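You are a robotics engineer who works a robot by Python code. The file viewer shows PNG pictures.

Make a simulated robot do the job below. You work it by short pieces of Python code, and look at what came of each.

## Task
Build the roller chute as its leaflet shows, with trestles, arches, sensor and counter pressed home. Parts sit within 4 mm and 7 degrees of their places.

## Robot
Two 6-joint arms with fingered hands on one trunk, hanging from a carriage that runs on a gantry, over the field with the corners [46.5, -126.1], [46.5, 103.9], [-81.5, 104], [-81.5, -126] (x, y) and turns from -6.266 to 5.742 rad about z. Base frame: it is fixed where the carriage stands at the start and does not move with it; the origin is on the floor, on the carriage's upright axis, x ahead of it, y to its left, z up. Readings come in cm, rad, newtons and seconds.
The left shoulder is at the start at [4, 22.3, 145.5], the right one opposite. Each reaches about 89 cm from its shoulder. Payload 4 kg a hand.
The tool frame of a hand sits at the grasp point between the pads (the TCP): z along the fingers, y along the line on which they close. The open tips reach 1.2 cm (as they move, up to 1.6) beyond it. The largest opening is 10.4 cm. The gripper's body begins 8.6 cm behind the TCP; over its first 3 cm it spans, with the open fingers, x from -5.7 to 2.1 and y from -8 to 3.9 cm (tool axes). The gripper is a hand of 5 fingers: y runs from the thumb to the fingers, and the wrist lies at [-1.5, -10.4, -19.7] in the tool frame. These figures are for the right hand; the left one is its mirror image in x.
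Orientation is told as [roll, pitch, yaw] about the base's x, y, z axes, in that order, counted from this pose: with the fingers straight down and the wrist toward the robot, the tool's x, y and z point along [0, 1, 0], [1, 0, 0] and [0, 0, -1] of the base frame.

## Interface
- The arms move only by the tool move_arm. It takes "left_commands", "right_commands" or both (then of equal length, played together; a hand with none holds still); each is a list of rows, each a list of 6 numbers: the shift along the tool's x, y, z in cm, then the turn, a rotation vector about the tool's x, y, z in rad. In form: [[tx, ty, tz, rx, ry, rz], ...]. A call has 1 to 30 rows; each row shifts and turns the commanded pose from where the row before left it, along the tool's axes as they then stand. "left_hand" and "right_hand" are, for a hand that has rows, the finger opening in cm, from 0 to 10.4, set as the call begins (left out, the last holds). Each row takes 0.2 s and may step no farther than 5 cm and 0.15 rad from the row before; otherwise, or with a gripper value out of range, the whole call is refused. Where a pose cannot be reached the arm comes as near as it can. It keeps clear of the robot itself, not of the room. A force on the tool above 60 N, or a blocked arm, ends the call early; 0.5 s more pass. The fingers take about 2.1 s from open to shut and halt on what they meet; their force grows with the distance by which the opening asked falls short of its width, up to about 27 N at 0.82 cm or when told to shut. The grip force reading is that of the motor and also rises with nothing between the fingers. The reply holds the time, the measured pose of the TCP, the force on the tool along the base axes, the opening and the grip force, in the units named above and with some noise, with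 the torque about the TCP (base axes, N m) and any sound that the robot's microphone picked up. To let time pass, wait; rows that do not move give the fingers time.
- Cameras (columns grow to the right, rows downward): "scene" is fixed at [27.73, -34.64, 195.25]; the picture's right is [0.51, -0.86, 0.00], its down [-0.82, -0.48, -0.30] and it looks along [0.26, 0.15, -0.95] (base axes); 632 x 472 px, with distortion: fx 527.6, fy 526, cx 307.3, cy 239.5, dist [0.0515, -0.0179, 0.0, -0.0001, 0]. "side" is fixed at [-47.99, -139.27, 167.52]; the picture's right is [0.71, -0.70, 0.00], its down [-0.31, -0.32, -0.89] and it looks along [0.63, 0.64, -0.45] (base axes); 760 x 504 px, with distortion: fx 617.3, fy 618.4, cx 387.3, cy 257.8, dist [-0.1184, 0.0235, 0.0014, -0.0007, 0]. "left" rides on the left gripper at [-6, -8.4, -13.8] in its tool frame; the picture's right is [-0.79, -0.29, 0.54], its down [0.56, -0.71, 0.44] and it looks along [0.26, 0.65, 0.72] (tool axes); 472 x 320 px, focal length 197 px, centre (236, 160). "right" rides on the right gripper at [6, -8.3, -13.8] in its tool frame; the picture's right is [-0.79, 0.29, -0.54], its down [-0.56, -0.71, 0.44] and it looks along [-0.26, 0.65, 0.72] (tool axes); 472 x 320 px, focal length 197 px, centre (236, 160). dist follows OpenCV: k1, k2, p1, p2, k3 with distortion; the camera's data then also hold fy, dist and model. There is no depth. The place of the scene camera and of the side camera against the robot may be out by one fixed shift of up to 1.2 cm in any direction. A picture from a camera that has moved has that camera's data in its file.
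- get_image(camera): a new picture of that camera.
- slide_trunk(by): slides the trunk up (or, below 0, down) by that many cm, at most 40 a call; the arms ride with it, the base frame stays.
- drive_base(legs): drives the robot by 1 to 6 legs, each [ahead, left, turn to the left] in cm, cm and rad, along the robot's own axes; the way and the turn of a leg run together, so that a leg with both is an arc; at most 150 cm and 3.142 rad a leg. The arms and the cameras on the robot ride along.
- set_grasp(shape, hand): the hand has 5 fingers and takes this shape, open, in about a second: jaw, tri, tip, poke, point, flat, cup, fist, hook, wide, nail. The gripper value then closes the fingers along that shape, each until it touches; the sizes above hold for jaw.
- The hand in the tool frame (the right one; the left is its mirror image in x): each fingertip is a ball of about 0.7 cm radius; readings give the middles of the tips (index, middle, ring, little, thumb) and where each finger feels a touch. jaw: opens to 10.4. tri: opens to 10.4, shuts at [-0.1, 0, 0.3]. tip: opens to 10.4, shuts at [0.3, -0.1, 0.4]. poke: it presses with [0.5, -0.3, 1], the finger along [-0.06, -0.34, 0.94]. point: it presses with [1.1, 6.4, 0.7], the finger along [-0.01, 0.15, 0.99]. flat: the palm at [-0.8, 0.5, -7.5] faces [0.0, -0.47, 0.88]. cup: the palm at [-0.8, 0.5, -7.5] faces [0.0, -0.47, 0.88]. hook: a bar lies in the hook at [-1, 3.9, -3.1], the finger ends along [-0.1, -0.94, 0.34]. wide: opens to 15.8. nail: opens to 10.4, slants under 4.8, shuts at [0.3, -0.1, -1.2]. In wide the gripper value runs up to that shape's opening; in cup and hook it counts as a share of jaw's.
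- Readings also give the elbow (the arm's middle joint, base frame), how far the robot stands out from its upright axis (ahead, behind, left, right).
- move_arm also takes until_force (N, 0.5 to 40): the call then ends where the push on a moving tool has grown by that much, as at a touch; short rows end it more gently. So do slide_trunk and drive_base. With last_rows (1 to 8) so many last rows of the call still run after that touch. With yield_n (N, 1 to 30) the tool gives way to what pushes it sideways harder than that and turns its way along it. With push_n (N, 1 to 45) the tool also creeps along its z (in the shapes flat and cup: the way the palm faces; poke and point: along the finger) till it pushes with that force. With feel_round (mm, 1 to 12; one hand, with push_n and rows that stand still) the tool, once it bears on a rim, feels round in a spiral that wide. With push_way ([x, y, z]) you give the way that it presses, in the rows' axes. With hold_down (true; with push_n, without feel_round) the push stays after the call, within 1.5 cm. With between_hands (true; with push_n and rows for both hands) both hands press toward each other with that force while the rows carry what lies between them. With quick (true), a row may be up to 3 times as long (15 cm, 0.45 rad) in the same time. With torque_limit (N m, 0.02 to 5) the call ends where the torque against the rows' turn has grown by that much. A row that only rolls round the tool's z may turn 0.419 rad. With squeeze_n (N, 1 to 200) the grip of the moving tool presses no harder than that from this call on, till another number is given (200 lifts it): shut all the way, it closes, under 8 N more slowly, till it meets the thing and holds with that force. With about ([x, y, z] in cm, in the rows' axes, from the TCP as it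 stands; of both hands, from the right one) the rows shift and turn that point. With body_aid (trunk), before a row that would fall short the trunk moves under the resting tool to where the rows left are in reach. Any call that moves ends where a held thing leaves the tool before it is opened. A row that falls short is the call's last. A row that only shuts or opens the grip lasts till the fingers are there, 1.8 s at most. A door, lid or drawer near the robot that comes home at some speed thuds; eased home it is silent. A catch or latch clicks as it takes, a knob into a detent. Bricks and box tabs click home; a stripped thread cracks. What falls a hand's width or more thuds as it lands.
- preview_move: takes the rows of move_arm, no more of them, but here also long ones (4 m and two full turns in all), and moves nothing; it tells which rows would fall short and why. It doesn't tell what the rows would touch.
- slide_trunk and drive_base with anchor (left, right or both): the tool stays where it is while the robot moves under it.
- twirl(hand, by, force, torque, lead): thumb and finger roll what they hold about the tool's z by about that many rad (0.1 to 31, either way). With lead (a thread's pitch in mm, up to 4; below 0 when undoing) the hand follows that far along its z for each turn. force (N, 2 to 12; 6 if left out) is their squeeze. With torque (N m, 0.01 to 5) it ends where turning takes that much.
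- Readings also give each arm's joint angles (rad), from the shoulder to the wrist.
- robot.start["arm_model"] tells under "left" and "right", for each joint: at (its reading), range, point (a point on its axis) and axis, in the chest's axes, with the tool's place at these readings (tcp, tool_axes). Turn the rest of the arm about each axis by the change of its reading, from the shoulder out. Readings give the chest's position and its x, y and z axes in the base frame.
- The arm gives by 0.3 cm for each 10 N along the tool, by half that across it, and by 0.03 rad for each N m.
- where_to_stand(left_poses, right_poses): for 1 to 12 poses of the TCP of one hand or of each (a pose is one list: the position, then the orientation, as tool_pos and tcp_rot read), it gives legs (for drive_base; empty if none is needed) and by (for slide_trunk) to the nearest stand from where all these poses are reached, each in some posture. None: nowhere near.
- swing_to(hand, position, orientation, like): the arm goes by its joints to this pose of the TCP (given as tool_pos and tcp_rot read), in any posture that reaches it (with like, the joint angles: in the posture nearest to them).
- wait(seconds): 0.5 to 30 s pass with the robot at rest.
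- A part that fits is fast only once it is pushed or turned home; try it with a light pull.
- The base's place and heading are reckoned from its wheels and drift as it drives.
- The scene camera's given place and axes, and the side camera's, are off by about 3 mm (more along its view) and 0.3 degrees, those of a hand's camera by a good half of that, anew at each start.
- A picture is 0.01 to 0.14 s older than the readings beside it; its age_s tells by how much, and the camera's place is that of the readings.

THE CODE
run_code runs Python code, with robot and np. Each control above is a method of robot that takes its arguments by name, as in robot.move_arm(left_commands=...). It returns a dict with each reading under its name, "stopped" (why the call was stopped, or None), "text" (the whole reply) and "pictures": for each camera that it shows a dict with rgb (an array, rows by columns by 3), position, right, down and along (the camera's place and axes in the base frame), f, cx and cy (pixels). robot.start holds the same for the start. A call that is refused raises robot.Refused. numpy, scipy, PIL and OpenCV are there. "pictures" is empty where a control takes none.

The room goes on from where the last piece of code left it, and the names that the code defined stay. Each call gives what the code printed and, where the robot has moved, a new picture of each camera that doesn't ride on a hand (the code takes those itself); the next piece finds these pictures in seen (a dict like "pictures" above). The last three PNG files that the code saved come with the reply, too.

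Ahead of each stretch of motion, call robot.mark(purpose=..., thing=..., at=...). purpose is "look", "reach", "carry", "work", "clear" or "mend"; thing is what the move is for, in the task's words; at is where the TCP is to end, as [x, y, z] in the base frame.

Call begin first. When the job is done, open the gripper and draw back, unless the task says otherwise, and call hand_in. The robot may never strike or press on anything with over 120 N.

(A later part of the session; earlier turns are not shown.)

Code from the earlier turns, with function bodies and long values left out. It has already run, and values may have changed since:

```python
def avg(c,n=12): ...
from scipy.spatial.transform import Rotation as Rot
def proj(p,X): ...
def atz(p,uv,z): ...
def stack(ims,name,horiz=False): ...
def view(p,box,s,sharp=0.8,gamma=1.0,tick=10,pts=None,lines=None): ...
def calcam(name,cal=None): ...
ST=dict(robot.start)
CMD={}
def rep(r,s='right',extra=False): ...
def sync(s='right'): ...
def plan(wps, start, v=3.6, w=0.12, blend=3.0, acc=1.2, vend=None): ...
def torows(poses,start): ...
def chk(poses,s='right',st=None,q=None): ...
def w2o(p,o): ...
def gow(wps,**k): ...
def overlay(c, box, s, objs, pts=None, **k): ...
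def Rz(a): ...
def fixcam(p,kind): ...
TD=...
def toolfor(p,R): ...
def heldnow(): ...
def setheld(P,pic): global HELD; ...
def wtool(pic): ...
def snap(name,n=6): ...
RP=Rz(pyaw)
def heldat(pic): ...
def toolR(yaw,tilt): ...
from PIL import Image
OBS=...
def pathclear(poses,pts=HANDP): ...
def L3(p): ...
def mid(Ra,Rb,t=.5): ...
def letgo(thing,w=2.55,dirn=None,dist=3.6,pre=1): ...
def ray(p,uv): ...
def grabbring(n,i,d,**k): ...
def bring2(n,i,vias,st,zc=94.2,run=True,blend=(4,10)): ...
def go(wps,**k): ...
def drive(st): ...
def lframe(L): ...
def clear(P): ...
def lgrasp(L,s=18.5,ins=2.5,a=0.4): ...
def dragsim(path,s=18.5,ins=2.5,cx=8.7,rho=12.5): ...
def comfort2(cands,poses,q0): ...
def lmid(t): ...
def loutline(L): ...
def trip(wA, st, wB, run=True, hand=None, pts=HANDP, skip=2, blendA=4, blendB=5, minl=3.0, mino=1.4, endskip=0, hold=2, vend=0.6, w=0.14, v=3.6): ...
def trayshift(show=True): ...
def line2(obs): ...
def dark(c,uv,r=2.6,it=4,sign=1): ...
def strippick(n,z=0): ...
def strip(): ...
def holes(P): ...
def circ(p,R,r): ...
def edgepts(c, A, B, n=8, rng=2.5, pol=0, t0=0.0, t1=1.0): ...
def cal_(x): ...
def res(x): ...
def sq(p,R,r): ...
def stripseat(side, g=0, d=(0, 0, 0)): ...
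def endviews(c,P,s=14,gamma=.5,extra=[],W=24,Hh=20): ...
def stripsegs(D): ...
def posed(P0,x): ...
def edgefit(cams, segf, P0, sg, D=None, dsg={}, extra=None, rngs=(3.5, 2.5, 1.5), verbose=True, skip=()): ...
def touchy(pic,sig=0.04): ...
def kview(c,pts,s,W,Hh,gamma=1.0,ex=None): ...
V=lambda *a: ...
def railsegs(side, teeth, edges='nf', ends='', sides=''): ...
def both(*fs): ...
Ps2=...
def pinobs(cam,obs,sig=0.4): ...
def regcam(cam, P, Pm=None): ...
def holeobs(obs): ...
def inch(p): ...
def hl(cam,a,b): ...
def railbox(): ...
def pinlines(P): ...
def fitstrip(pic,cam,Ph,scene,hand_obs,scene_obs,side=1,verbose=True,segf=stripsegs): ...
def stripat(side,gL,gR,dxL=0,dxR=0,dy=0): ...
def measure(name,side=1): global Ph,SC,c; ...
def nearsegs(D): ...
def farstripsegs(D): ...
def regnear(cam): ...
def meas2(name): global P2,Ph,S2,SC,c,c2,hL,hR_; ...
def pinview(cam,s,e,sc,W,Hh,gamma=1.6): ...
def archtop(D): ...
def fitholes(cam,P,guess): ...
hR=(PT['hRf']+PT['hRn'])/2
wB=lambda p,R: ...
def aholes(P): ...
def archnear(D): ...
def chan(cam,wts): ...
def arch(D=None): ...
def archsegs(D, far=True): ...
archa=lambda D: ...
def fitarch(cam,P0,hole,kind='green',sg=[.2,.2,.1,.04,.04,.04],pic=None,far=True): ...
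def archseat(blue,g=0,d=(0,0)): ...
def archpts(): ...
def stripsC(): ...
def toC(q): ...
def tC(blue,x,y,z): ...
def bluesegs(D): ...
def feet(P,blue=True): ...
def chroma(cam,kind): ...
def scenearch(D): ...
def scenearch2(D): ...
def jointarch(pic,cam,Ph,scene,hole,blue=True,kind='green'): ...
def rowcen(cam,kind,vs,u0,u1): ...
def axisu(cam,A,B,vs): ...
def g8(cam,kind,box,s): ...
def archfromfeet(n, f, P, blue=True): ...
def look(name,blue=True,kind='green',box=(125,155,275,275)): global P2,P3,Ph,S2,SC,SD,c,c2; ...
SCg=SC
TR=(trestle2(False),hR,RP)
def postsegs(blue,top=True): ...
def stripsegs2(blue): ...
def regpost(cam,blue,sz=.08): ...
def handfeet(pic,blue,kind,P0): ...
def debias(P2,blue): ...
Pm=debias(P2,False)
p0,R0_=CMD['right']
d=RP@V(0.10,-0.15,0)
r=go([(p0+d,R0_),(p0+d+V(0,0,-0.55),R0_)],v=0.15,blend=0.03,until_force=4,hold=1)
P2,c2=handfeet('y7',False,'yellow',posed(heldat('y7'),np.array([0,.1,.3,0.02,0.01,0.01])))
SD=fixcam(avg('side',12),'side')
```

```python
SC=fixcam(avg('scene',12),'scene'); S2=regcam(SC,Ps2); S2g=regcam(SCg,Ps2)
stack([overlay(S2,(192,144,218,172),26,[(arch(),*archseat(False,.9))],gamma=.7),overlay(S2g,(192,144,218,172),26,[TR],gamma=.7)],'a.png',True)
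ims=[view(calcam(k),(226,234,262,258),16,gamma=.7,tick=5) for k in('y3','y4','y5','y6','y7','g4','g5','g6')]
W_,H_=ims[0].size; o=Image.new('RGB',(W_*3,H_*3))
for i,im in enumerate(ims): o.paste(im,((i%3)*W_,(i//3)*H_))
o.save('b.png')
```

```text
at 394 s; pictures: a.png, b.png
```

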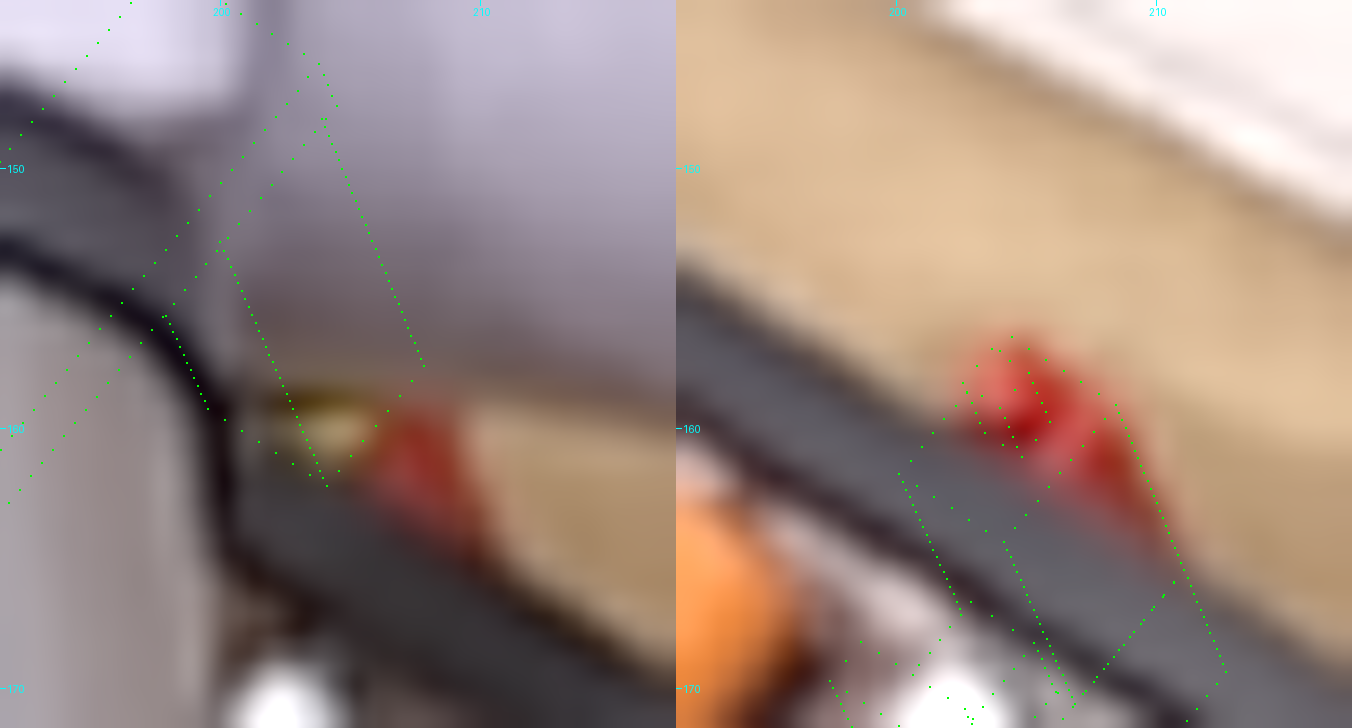

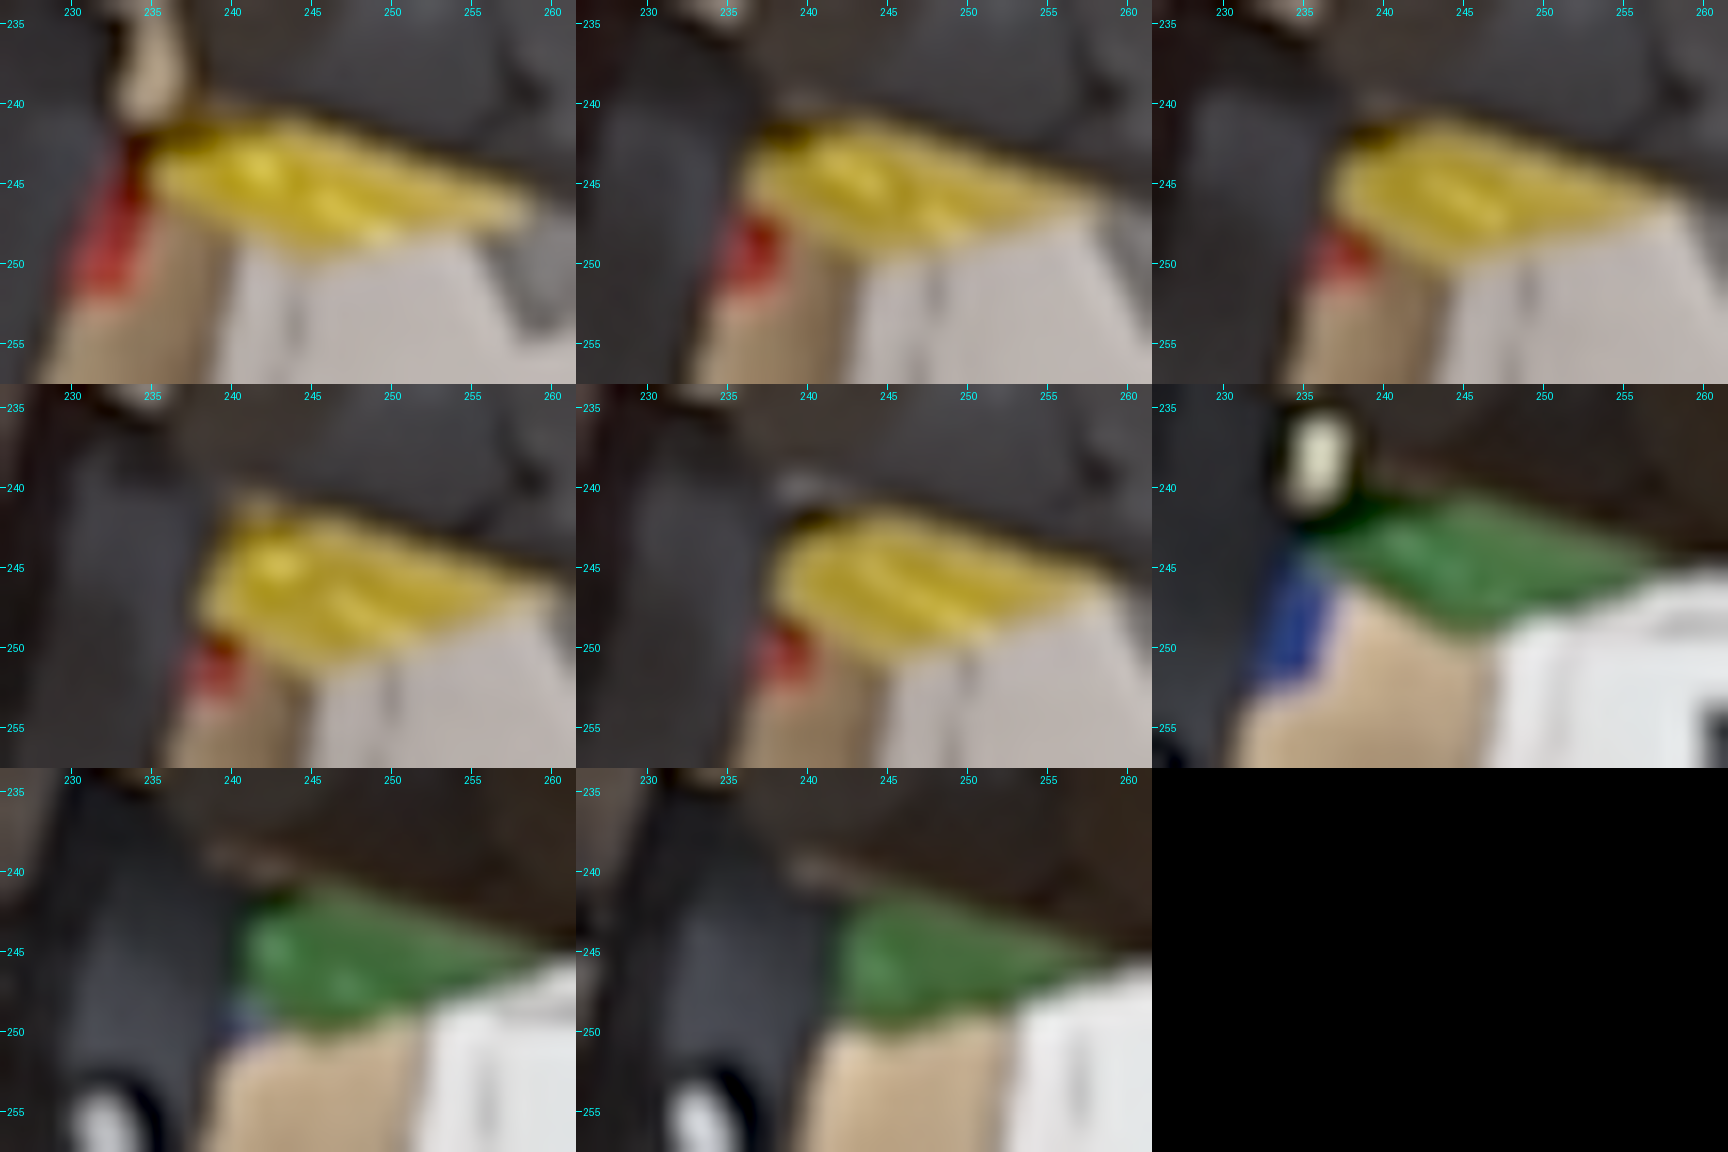

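```python
p0,R0_=CMD['right']; pn=w2o(hR+RP@V(-4.61,0,TD['H']+.9),RP)[0]
def sw(a,d): return pn+Rz(a)@(p0-pn)+RP@V(*d),Rz(a)@R0_
poses=[sw(-.006,(-.1,-.05,0.04)),sw(-.012,(-.18,-.1,0.04)),sw(-.018,(-.18,-.1,0.04)),sw(-.024,(-.18,-.1,.04)),sw(-.03,(-.18,-.1,.04))]; poses+=[poses[-1]]*2
r=robot.move_arm(right_commands=torows(poses,CMD['right']),push_n=2.5); rep(r); sync()
print(feet(heldnow(),False))
c=snap('y8'); P2,c2=handfeet('y8',False,'yellow',posed(heldat('y8'),np.array([0,.1,.3,0.02,0.01,0.01])))
view(c2,(130,150,275,275),8,gamma=.7).save('a.png')
SD=fixcam(avg('side',12),'side'); overlay(SD,(262,195,316,257),14,[(arch(),*archseat(False)),TR],gamma=.7).save('b.png')
```

```text
t 395.8 stop None pos [56.04, 12.91, 92.65] rot [0.018, -0.043, 1.49] F [0.4, 0.4, -0.2] T [0.0, 0.01, 0.07] w 0.93 g 22.3 q [ 0.74 -0.15  0.68  0.46 -0.99 -0.98]
    right_mean force [0.8, 0.63, -0.04]
    right_touch [[0.53, 0.63, 0.32], [-1.02, 0.63, 0.19], None, None, [0.02, -0.98, 0.28]]
    right joints allow a turn about the tool's z of [0.698, -0.175]
[[-0.273, -0.069, 0.35], [-0.277, -0.327, 0.359]]
0to:6 0.17/0.41 0tb:3 -0.09/0.16 0tf:1 0.63/0.00 1so:5 -0.95/0.40 1si:7 0.85/0.30 1fo:4 -0.05/0.06 1fi:4 0.38/0.18 1pe:5 -0.18/0.07
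offset [-0.102, -0.114, 0.348, -0.004, 0.0, 0.007] sd [0.023, 0.029, 0.044, 0.003, 0.002, 0.002] {}
0b:6 0.39/0.24 0e:3 -0.10/0.01 0u:2 -0.73/0.50 0li:6 0.60/0.21 0lb:3 -0.03/0.10 0lo:3 -0.77/0.25 0fb:3 -0.29/0.55 0fo:3 -0.10/0.31 1a:8 -0.11/0.14
offset [0.063, 0.106, 0.095, -0.021, 0.033, 0.019] sd [0.014, 0.033, 0.055, 0.004, 0.005, 0.004] {}
y8 unreg [[-0.101, -0.404, 0.554], [-0.11, -0.391, 0.957]] reg [[0.064, -0.303, 0.233], [0.055, -0.356, 0.644]] [-0.01  0.04 -0.01]
at 396 s; pictures: scene, side, a.png, b.png
```

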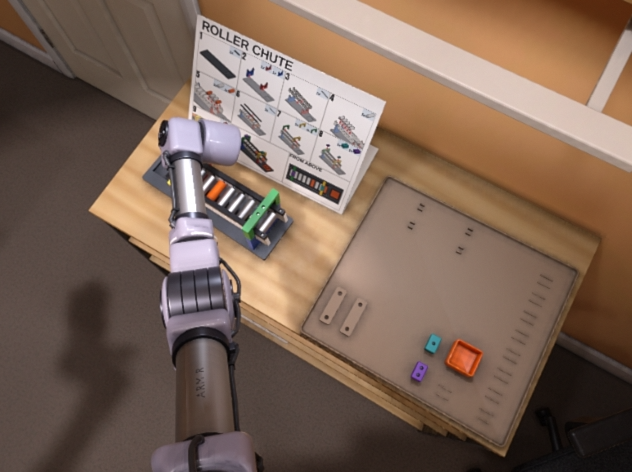

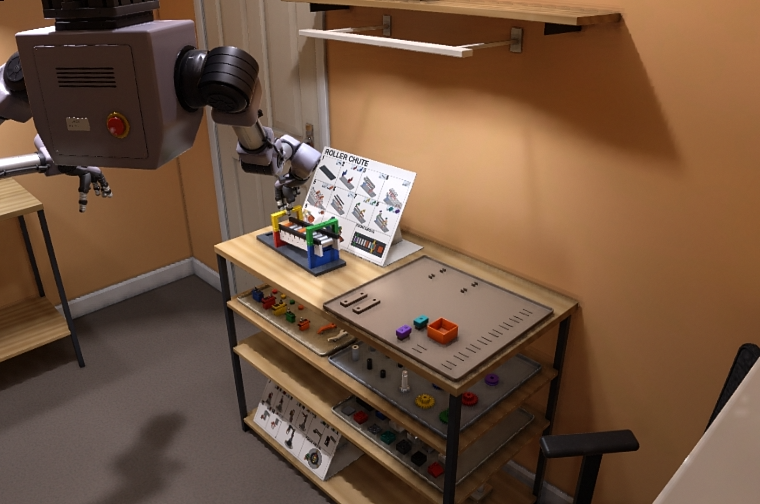

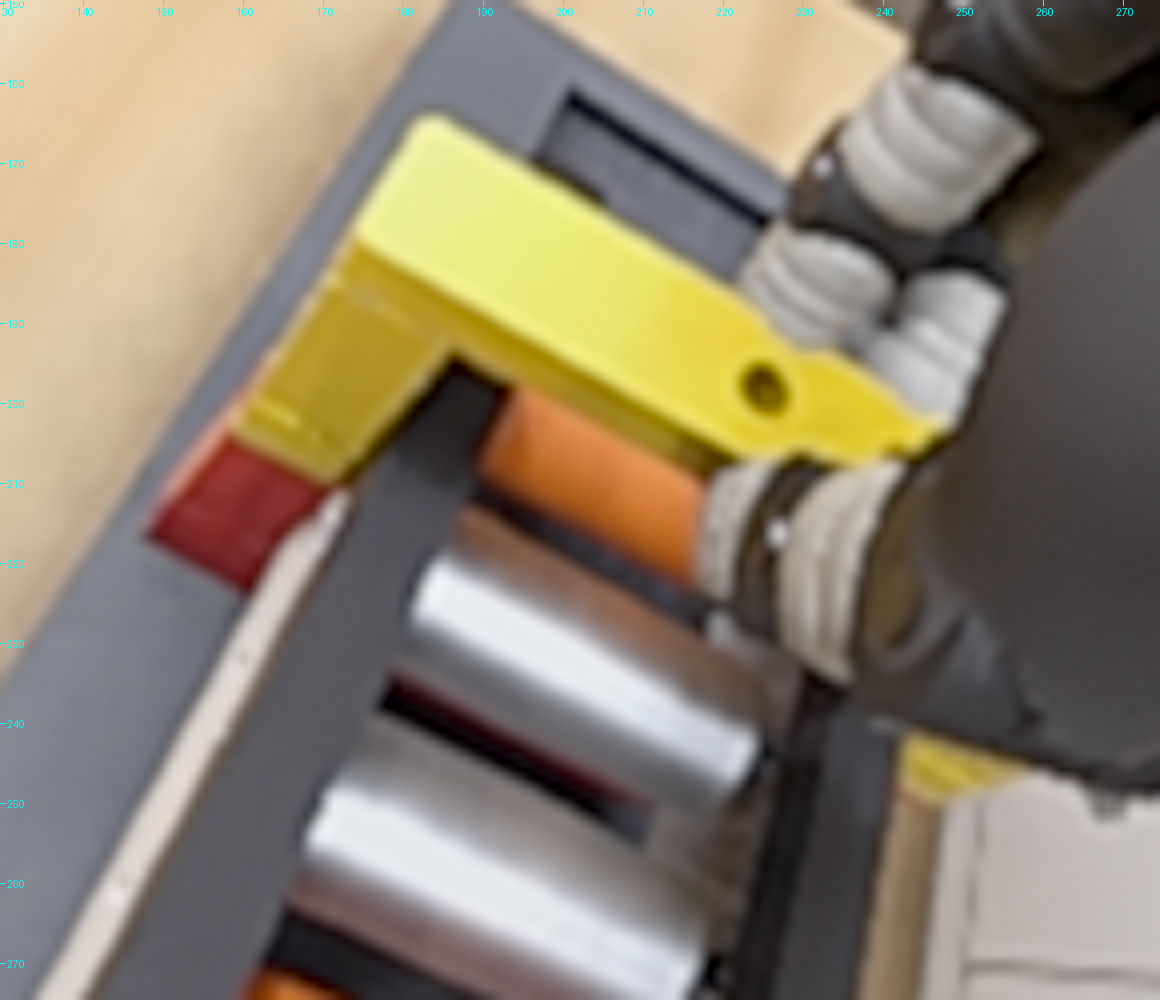

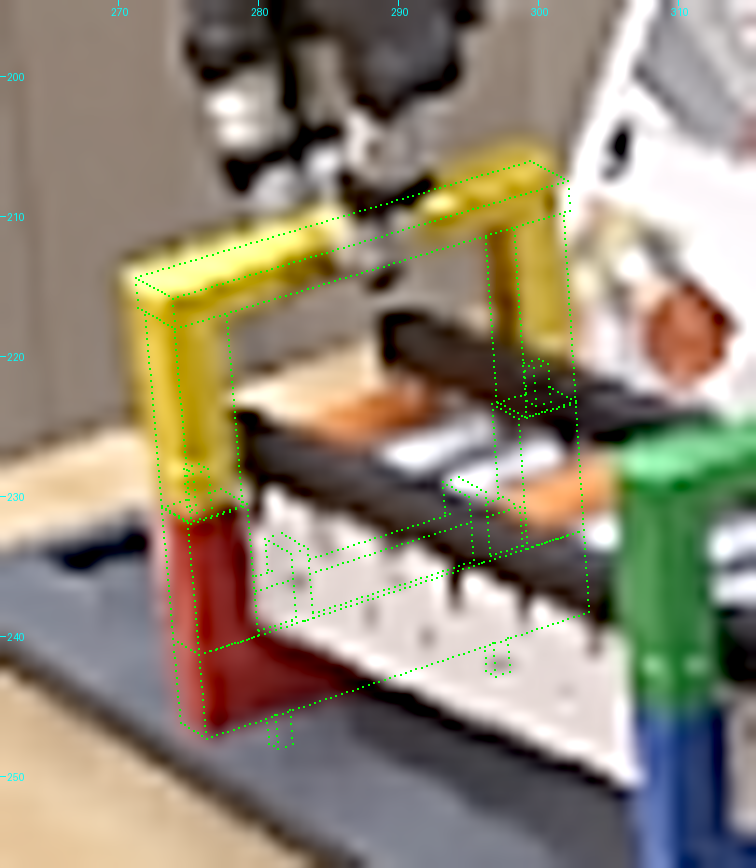

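```python
Pm=archfromfeet((0,0,.22),(0,-.04,.55),P2,False); setheld(Pm,'y8'); CMD['right']=w2o(*wtool('y8'))
t1=toolfor(*archseat(False,.28)); print(t1[0]-wtool('y8')[0],Rot.from_matrix(t1[1]@wtool('y8')[1].T).as_rotvec())
robot.mark(purpose='work',thing='yellow arch',at=L3(w2o(*toolfor(*archseat(False)))[0]))
r=gow([t1,(t1[0]-V(0,0,1.15),t1[1])],v=0.15,w=0.015,blend=.05,until_force=12); print(feet(heldnow(),False))
c=snap('y9'); P2,c2=handfeet('y9',False,'yellow',posed(heldat('y9'),np.array([0,.2,.3,0,0,0])))
view(c2,(130,150,275,275),8,gamma=.7).save('a.png')
SD=fixcam(avg('side',12),'side'); overlay(SD,(262,195,316,257),14,[(arch(),*archseat(False)),TR],gamma=.7).save('b.png')
```

```text
[ 0.2   0.06 -0.09] [-0.01  0.04  0.  ]
t 397.9 stop stopped in row 8 (right hand): the force on the tool changed by as much as was asked; the commanded pose now lies on the row's line, as far along as the tool got pos [56.36, 13.14, 92.4] rot [0.056, -0.025, 1.485] F [-1.3, -1.2, 3.3] T [-0.04, -0.03, -0.02] w 0.89 g 21.7 q [ 0.84 -0.14  0.5   0.5  -0.95 -0.99]
    right_touch [[0.67, 0.46, 0.35], [-1.05, 0.49, 0.37], None, None, [-0.02, -1.02, 0.37]]
    right joints allow a turn about the tool's z of [0.873, 0.0]
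    heard snap
    stopped in row 8 (right hand) the force on the tool changed by as much as was asked; the commanded pose now lies on the row's line, as far along as the tool got
[[0.09, 0.169, 0.152], [0.089, 0.104, 0.125]]
0to:6 -0.04/0.21 0tb:3 -0.15/0.06 0tf:1 1.58/0.00 1so:5 -0.58/0.29 1si:4 0.62/0.33 1fo:4 0.04/0.06 1fi:5 0.23/0.28 1pe:5 0.02/0.09
offset [0.044, -0.047, 0.283, -0.001, -0.003, 0.006] sd [0.023, 0.03, 0.041, 0.002, 0.003, 0.002] {}
0b:6 0.40/0.23 0e:3 -0.05/0.05 0u:2 -0.78/0.44 0li:6 0.51/0.25 0lb:3 -0.01/0.11 0lo:3 -0.59/0.05 0fb:3 -0.40/0.81 0fo:3 -0.12/0.21 1a:8 -0.12/0.10
offset [0.125, 0.28, 0.071, -0.001, 0.008, 0.006] sd [0.014, 0.031, 0.056, 0.004, 0.005, 0.003] {}
y9 unreg [[0.008, -0.327, 0.49], [0.007, -0.338, 0.536]] reg [[0.023, -0.283, 0.221], [0.023, -0.348, 0.246]] [ 0.01  0.   -0.01]
at 398 s; pictures: scene, side, a.png, b.png
```

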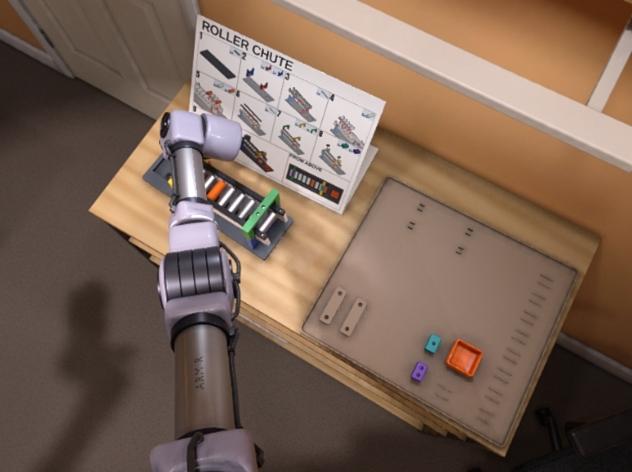

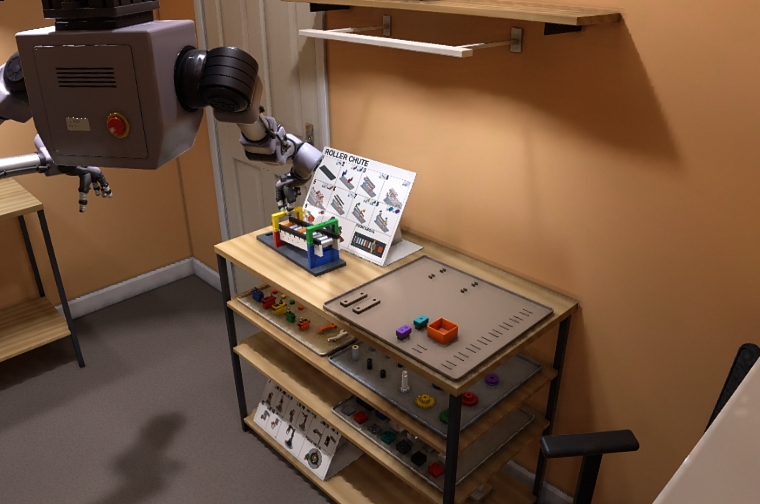

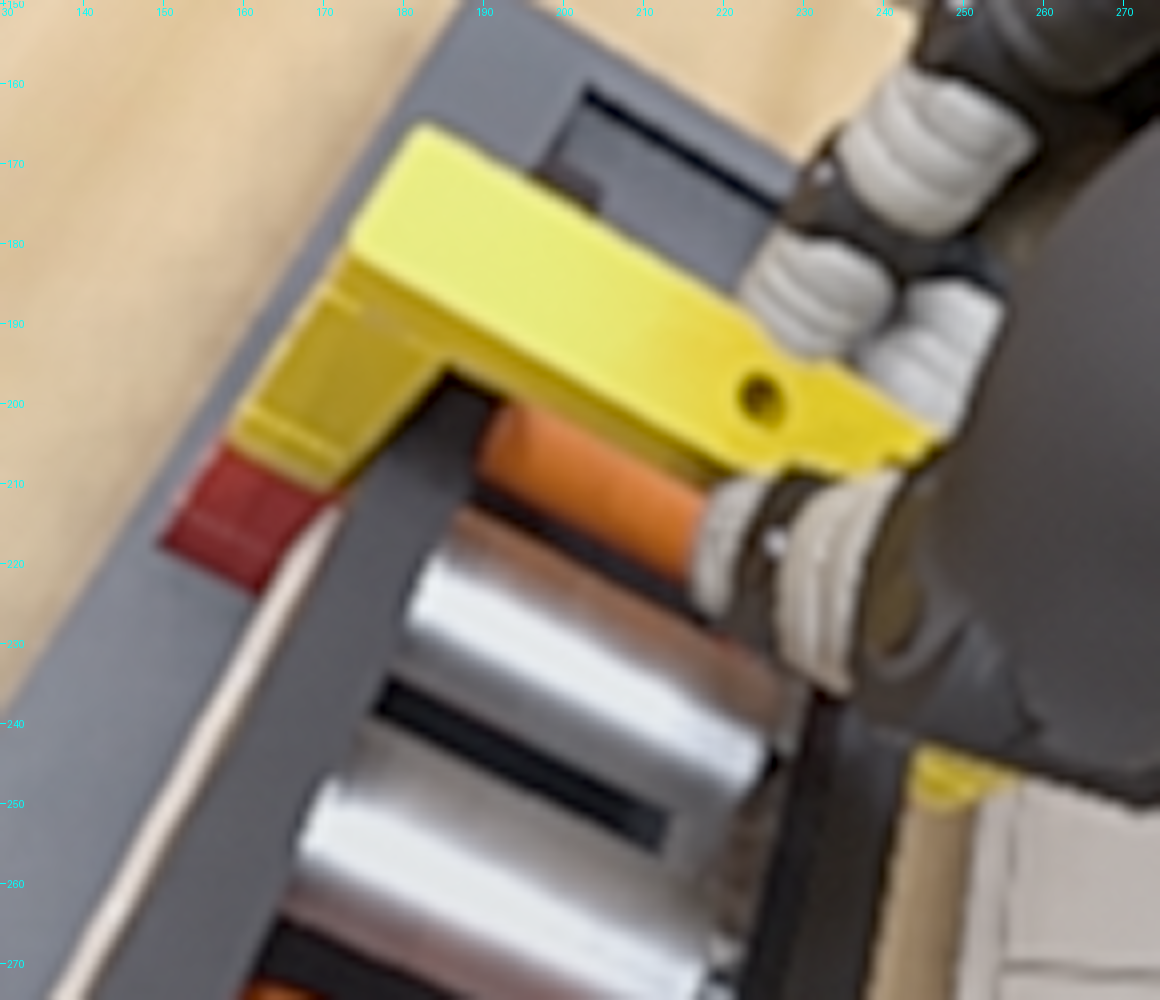

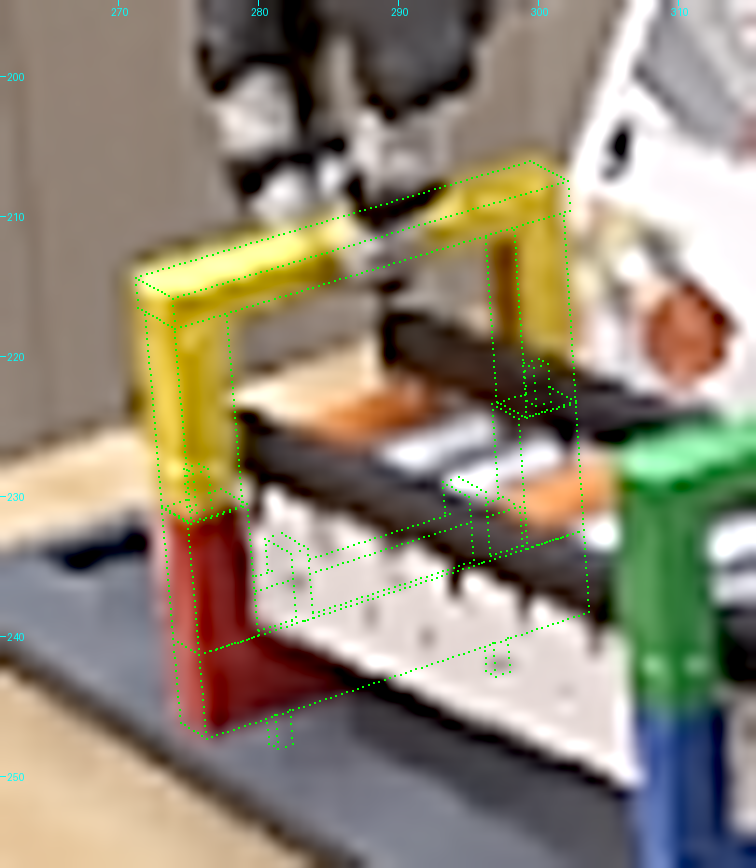

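```python
import cv2
def leafview(pic,y0,y1,s0,s1,ppc=40):
    cam=calcam(pic); a=V(67.4,-19.3,80.45); up=V(14.9,0,26.25); up/=np.linalg.norm(up); Rl=Rz(0.03)
    Y,S=np.meshgrid(np.linspace(y1,y0,int((y1-y0)*ppc)),np.linspace(s1,s0,int((s1-s0)*ppc)))
    X=a+(Y[...,None]*V(0,1,0)+S[...,None]*up)@Rl.T; uv=proj(cam,X.reshape(-1,3)).reshape(*Y.shape,2).astype(np.float32)
    return Image.fromarray(np.clip(cv2.remap(cam['f32'],uv[...,0],uv[...,1],cv2.INTER_CUBIC),0,255).astype(np.uint8))
stack([leafview('s4',20,42,0,9,60),leafview('n3',10,32,7,18,60)],'a.png')
stack([view(calcam('y1'),(90,240,250,320),7,gamma=.7),view(calcam('y2'),(70,230,230,320),7,gamma=.7)],'b.png')
view(calcam('g3'),(240,240,350,320),11,gamma=1.0).save('c.png')
```

```text
at 398 s; pictures: a.png, b.png, c.png
```

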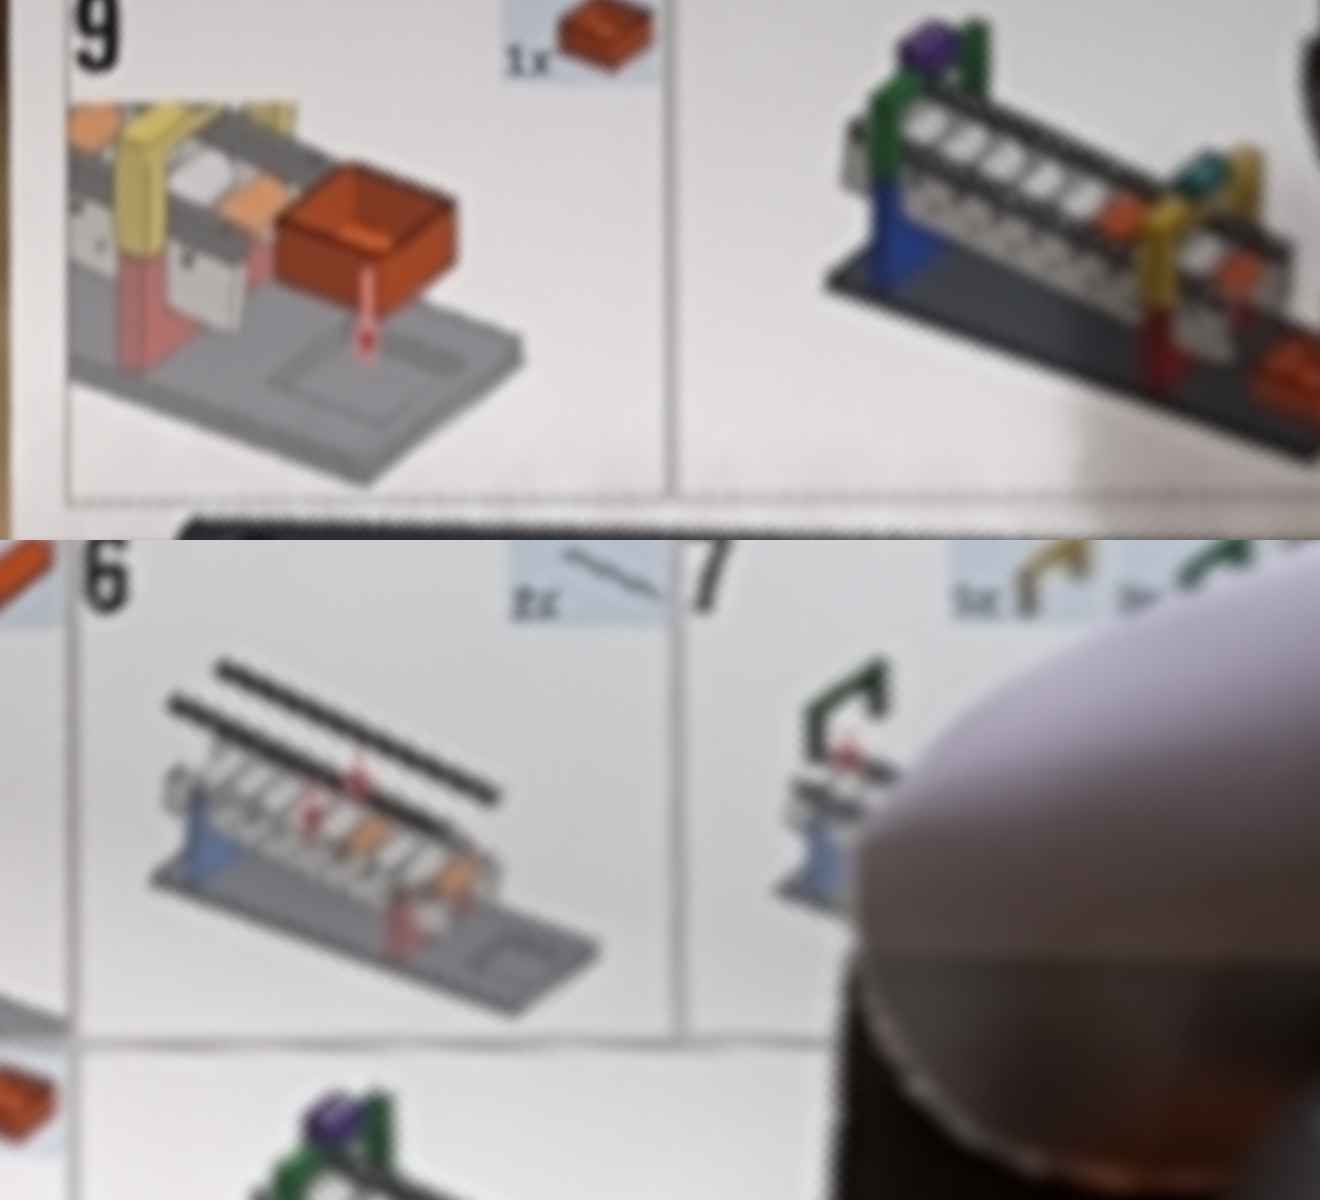

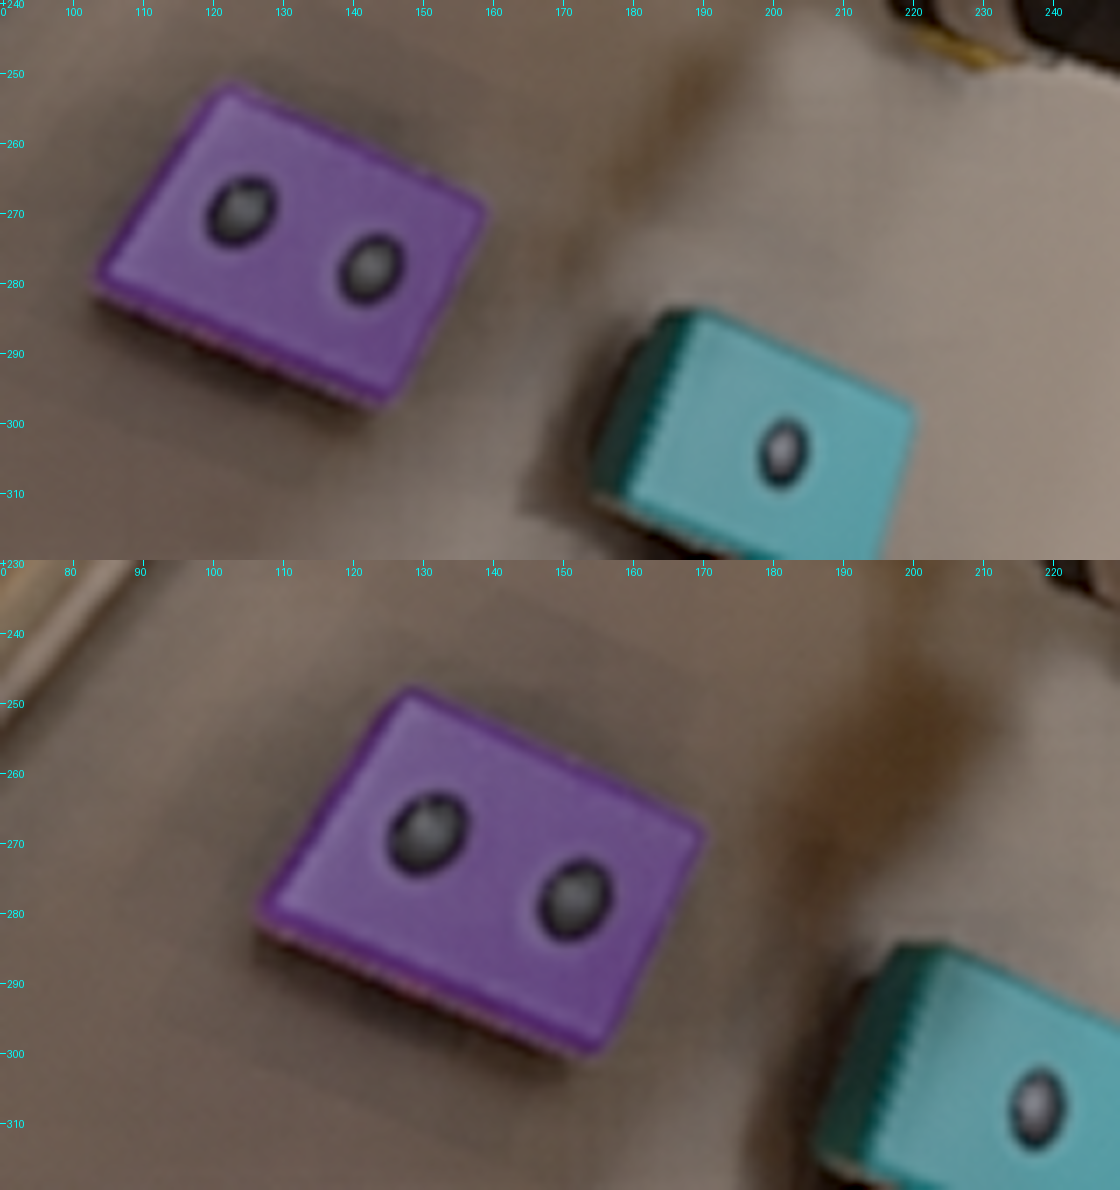

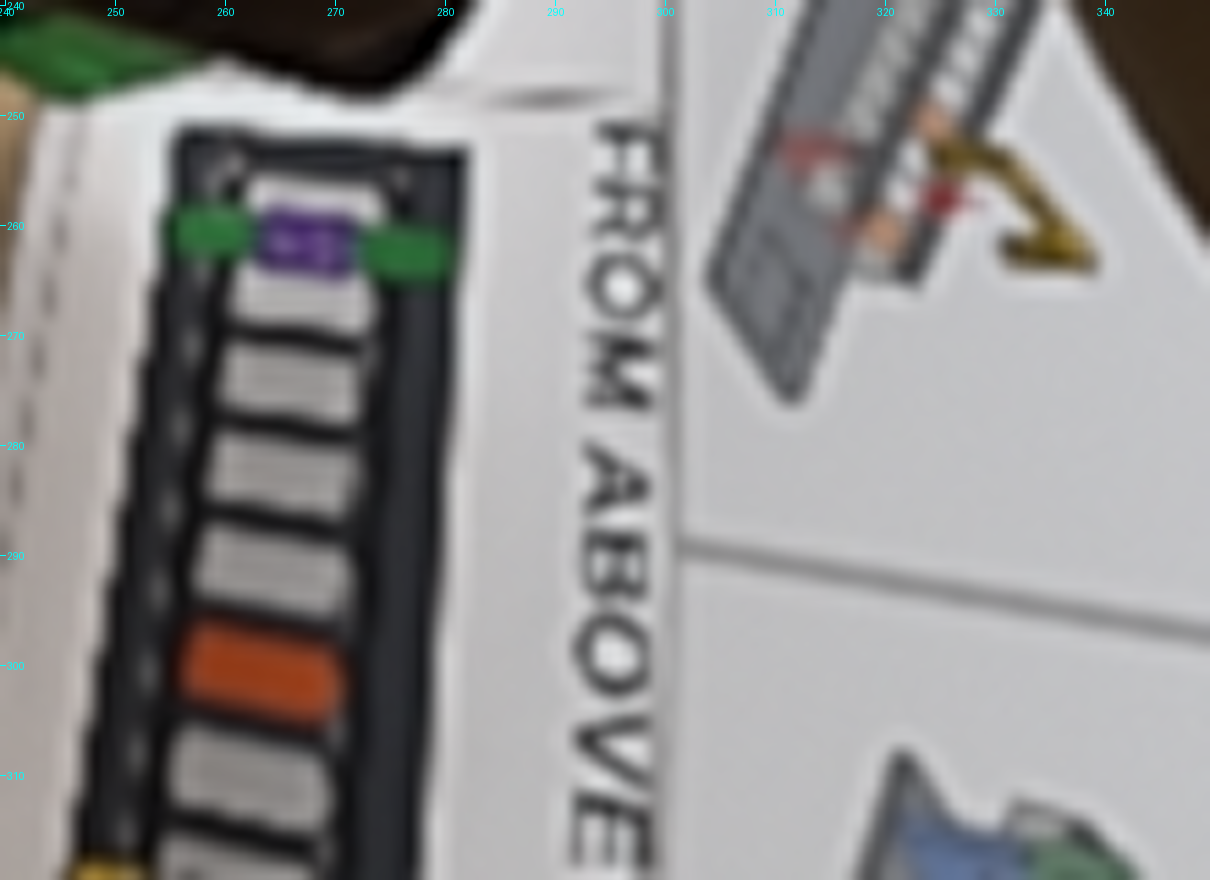

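```python
SC=fixcam(avg('scene',10),'scene'); SD=fixcam(avg('side',12),'side')
BD={'L':1.75,'W':1.1,'H':1.6}
def block(D): return [([-D['L'],-D['W'],-D['H']],[D['L'],D['W'],0])]+[([s*.9-.24,-.24,-D['H']-.9],[s*.9+.24,.24,-D['H']]) for s in(1,-1)]
def btop(D,e='abLR'):
    L,W=D['L'],D['W']; S={'a':('a',V(-L+.3,W,0),V(L-.3,W,0),6),'b':('b',V(-L+.3,-W,0),V(L-.3,-W,0),6),'L':('L',V(L,-W+.3,0),V(L,W-.3,0),4),'R':('R',V(-L,-W+.3,0),V(-L,W-.3,0),4)}
    return [S[k] for k in e]
cy1,cy2=calcam('y1'),calcam('y2')
pa,pb=dark(SC,(417.7,374.3),2.8),dark(SC,(421,367.4),2.8); te=dark(SC,(433.1,343),2.8)
A,B=atz(SC,pa,83.1).ravel(),atz(SC,pb,83.1).ravel(); T_=atz(SC,te,83.1).ravel(); print(A,B,T_)
PB=(np.r_[((A+B)/2)[:2],83.05],Rz(np.pi+0.02)); TB_=(np.r_[T_[:2],83.05],Rz(np.pi+0.02))
PB,PD=edgefit([(chroma(cy1,'purple'),.5,None),(chroma(cy2,'purple'),.5,None),(chroma(SC,'purple'),.5,lambda D:btop(D,'aR'))],btop,PB,[.2,.2,.1,.002,.002,.05],BD,{'L':.2,'W':.2},rngs=(3.5,2.5,1.5))
TB_,TDm=edgefit([(chroma(cy1,'teal'),.5,lambda D:btop(D,'bR')),(chroma(SC,'teal'),.4,btop)],btop,TB_,[.2,.2,.05,.002,.002,.05],BD,{'L':.2,'W':.2},extra=lambda P,d:(proj(SC,P[0])[0]-te)/.4,rngs=(3.5,2.5,1.5))
print(PB[0],np.arctan2(PB[1][1,0],PB[1][0,0])%(2*np.pi)-np.pi,TB_[0],np.arctan2(TB_[1][1,0],TB_[1][0,0])%(2*np.pi)-np.pi)
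ob=[(block(PD),*PB),(block(TDm),*TB_)]
stack([overlay(cy1,(90,240,250,320),7,ob,gamma=.7),overlay(SD,(388,306,436,346),22,ob,gamma=.7)],'a.png')
overlay(SC,(402,326,450,388),16,ob,gamma=.7).save('b.png')
```

```text
[ 43.93 -50.47  83.1 ] [ 45.56 -50.47  83.1 ] [ 51.24 -50.36  83.1 ]
0a:6 0.17/0.11 0b:6 -0.13/0.12 0L:4 -0.18/0.06 0R:4 0.18/0.06 1a:6 -0.06/0.14 1b:6 0.12/0.11 1L:4 0.16/0.10 1R:4 -0.07/0.06 2a:6 -0.34/0.05 2R:4 -0.25/0.11
offset [-0.075, 0.014, -0.07, -0.0, -0.0, -0.004] sd [0.016, 0.009, 0.094, 0.002, 0.002, 0.006] {'L': 1.785, 'W': 1.087}
0b:6 0.34/0.14 0R:3 0.10/0.05 1a:6 -0.01/0.13 1b:6 -0.90/0.04 1L:4 -0.03/0.15 1R:4 -0.12/0.00
offset [0.012, -0.002, -0.069, 0.0, 0.0, -0.001] sd [0.028, 0.018, 0.052, 0.002, 0.002, 0.013] {'L': 1.82, 'W': 1.041}
[ 44.82 -50.49  82.98] 0.01607828915683962 [ 51.23 -50.36  82.98] 0.019038121728167656
at 398 s; pictures: a.png, b.png
```

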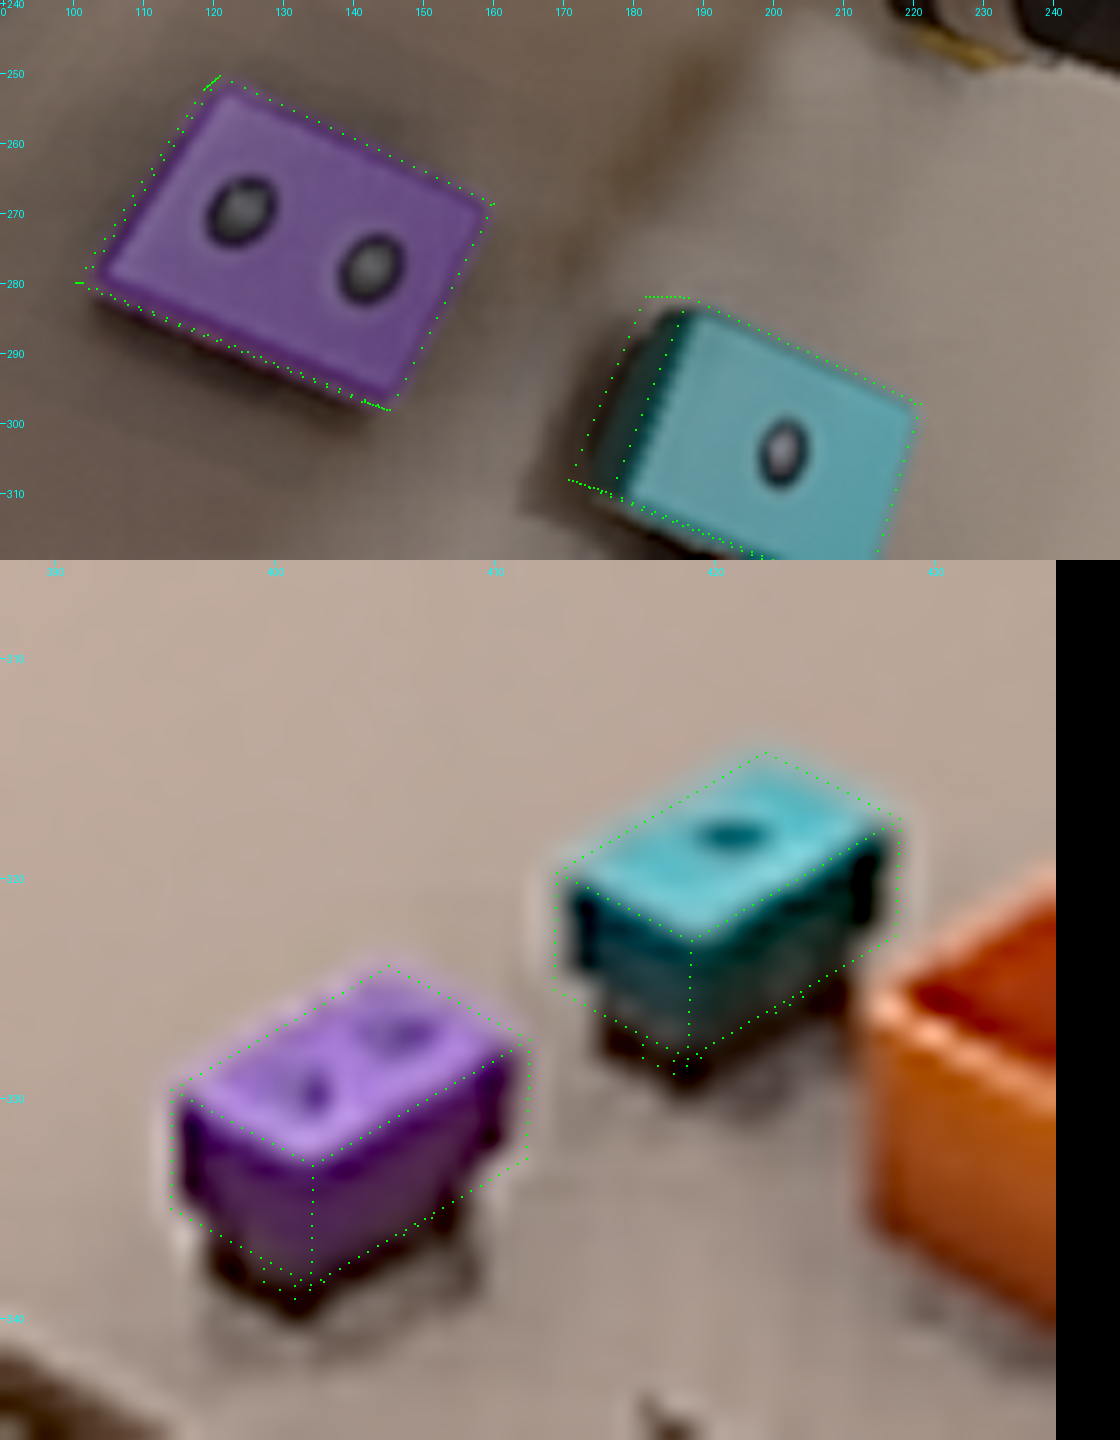

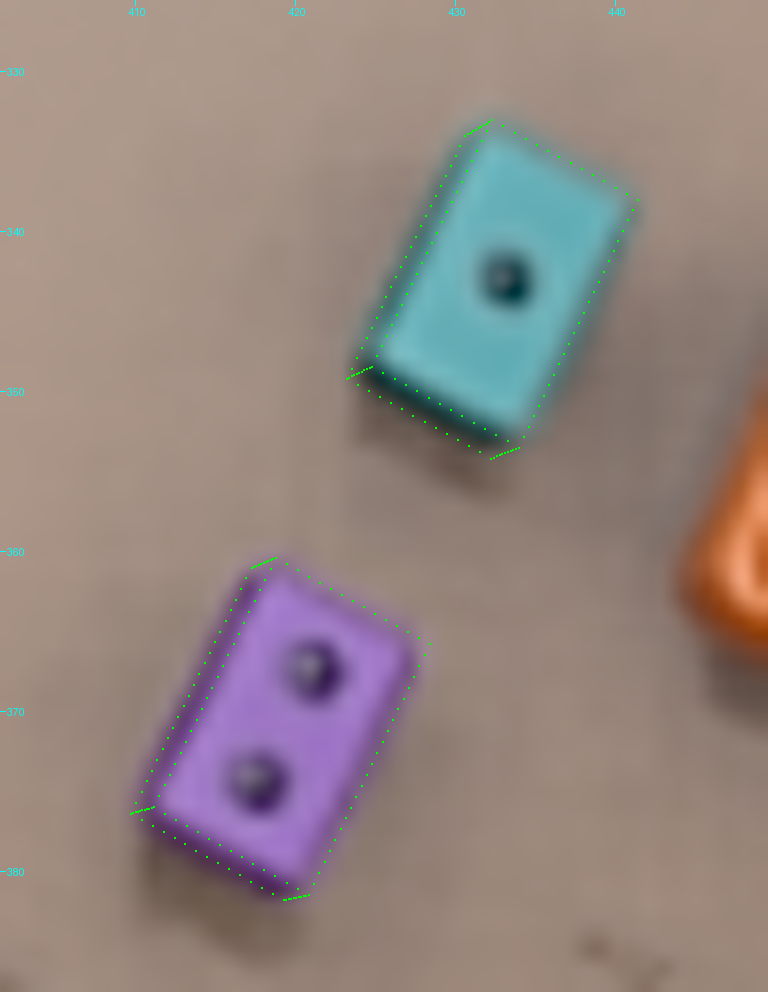

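```python
OBS['yarch']=([51,11.5,80],[61.9,14,92.5]); OBS['purple']=([43,-51.6,80],[46.6,-49.4,83.1]); OBS['teal']=([49.4,-51.5,80],[53.1,-49.2,83.1]); OBS['bin']=([48.6,-60.3,80],[54.7,-54.2,83.3])
Rb=toolR(np.pi/2+0.016,0); bp=PB[0]+V(0,0,-0.22)-Rb@V(-0.1,-0.2,0)
p0,R0_=CMD['right']; up=p0+V(-0.4,-0.1,3.6)
wps=[w2o([55,5,99],mid(R0_,Rb,.2)),w2o([52.5,-11,99],mid(R0_,Rb,.5)),w2o([47,-38,92.5],Rb),w2o(bp+[0,1.5,5.7],Rb),w2o(bp+[0,0,2.9],Rb)]
PA=plan(wps,(up,R0_),blend=5); Q,e=chk(PA+[w2o(bp,Rb)]); print(len(PA),pathclear(PA),e,Q.min(0),Q.max(0),np.abs(np.diff(Q[:-1],axis=0)).max())
assert pathclear(PA)[0][0]>1.3 and e<.2
letgo('yellow arch',w=3.4,dirn=up-p0,dist=3.6,pre=2)
robot.mark(purpose='reach',thing='purple block',at=L3(w2o(bp,Rb)[0]))
r=go(wps,blend=5,hold=2,vend=0.6)
c=snap('p1'); SC=fixcam(avg('scene',10),'scene'); SD=fixcam(avg('side',12),'side'); SCa=SC
overlay(c,(150,150,330,290),7,[(block(PD),*PB),(block(TDm),*TB_)],gamma=.7).save('a.png')
stack([overlay(SD,(262,195,316,257),14,[(arch(),*archseat(False))],gamma=.7),overlay(regcam(SC,Ps2),(160,135,220,207),12,[(arch(),*archseat(False))],gamma=.8)],'b.png',True)
```

```text
21 ((1.5, 'purple'), np.float64(13.4)) 0.0003975756401748039 [-0.67 -0.15  0.89  0.42 -1.51 -1.82] [ 0.69  1.16  1.88  2.07 -0.68 -0.8 ] 0.18610351317598184
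t 400.7 stop None pos [55.92, 12.74, 95.97] rot [0.059, -0.025, 1.485] F [0.3, -0.2, 0.9] T [-0.01, 0.02, 0.01] w 3.47 g 0.1 q [ 0.72 -0.16  0.83  0.42 -1.13 -0.88]
    right joints allow a turn about the tool's z of [0.524, -0.175]
t 405.6 stop None pos [44.81, -50.22, 85.33] rot [-0.004, -0.004, 1.585] F [0.2, -0.4, 0.4] T [0.0, -0.01, -0.01] w 3.47 g 0.1 q [-0.56  1.02  1.34  2.02 -0.86 -1.8 ]
    right_mean force [-0.41, -0.01, 0.0]
    right joints allow a turn about the tool's z of [0.698, -1.745]
   err mm [ 1.67 -0.46 -3.28] mrad [ 6.32 -5.22 -2.18]
at 406 s; pictures: scene, side, a.png, b.png
```

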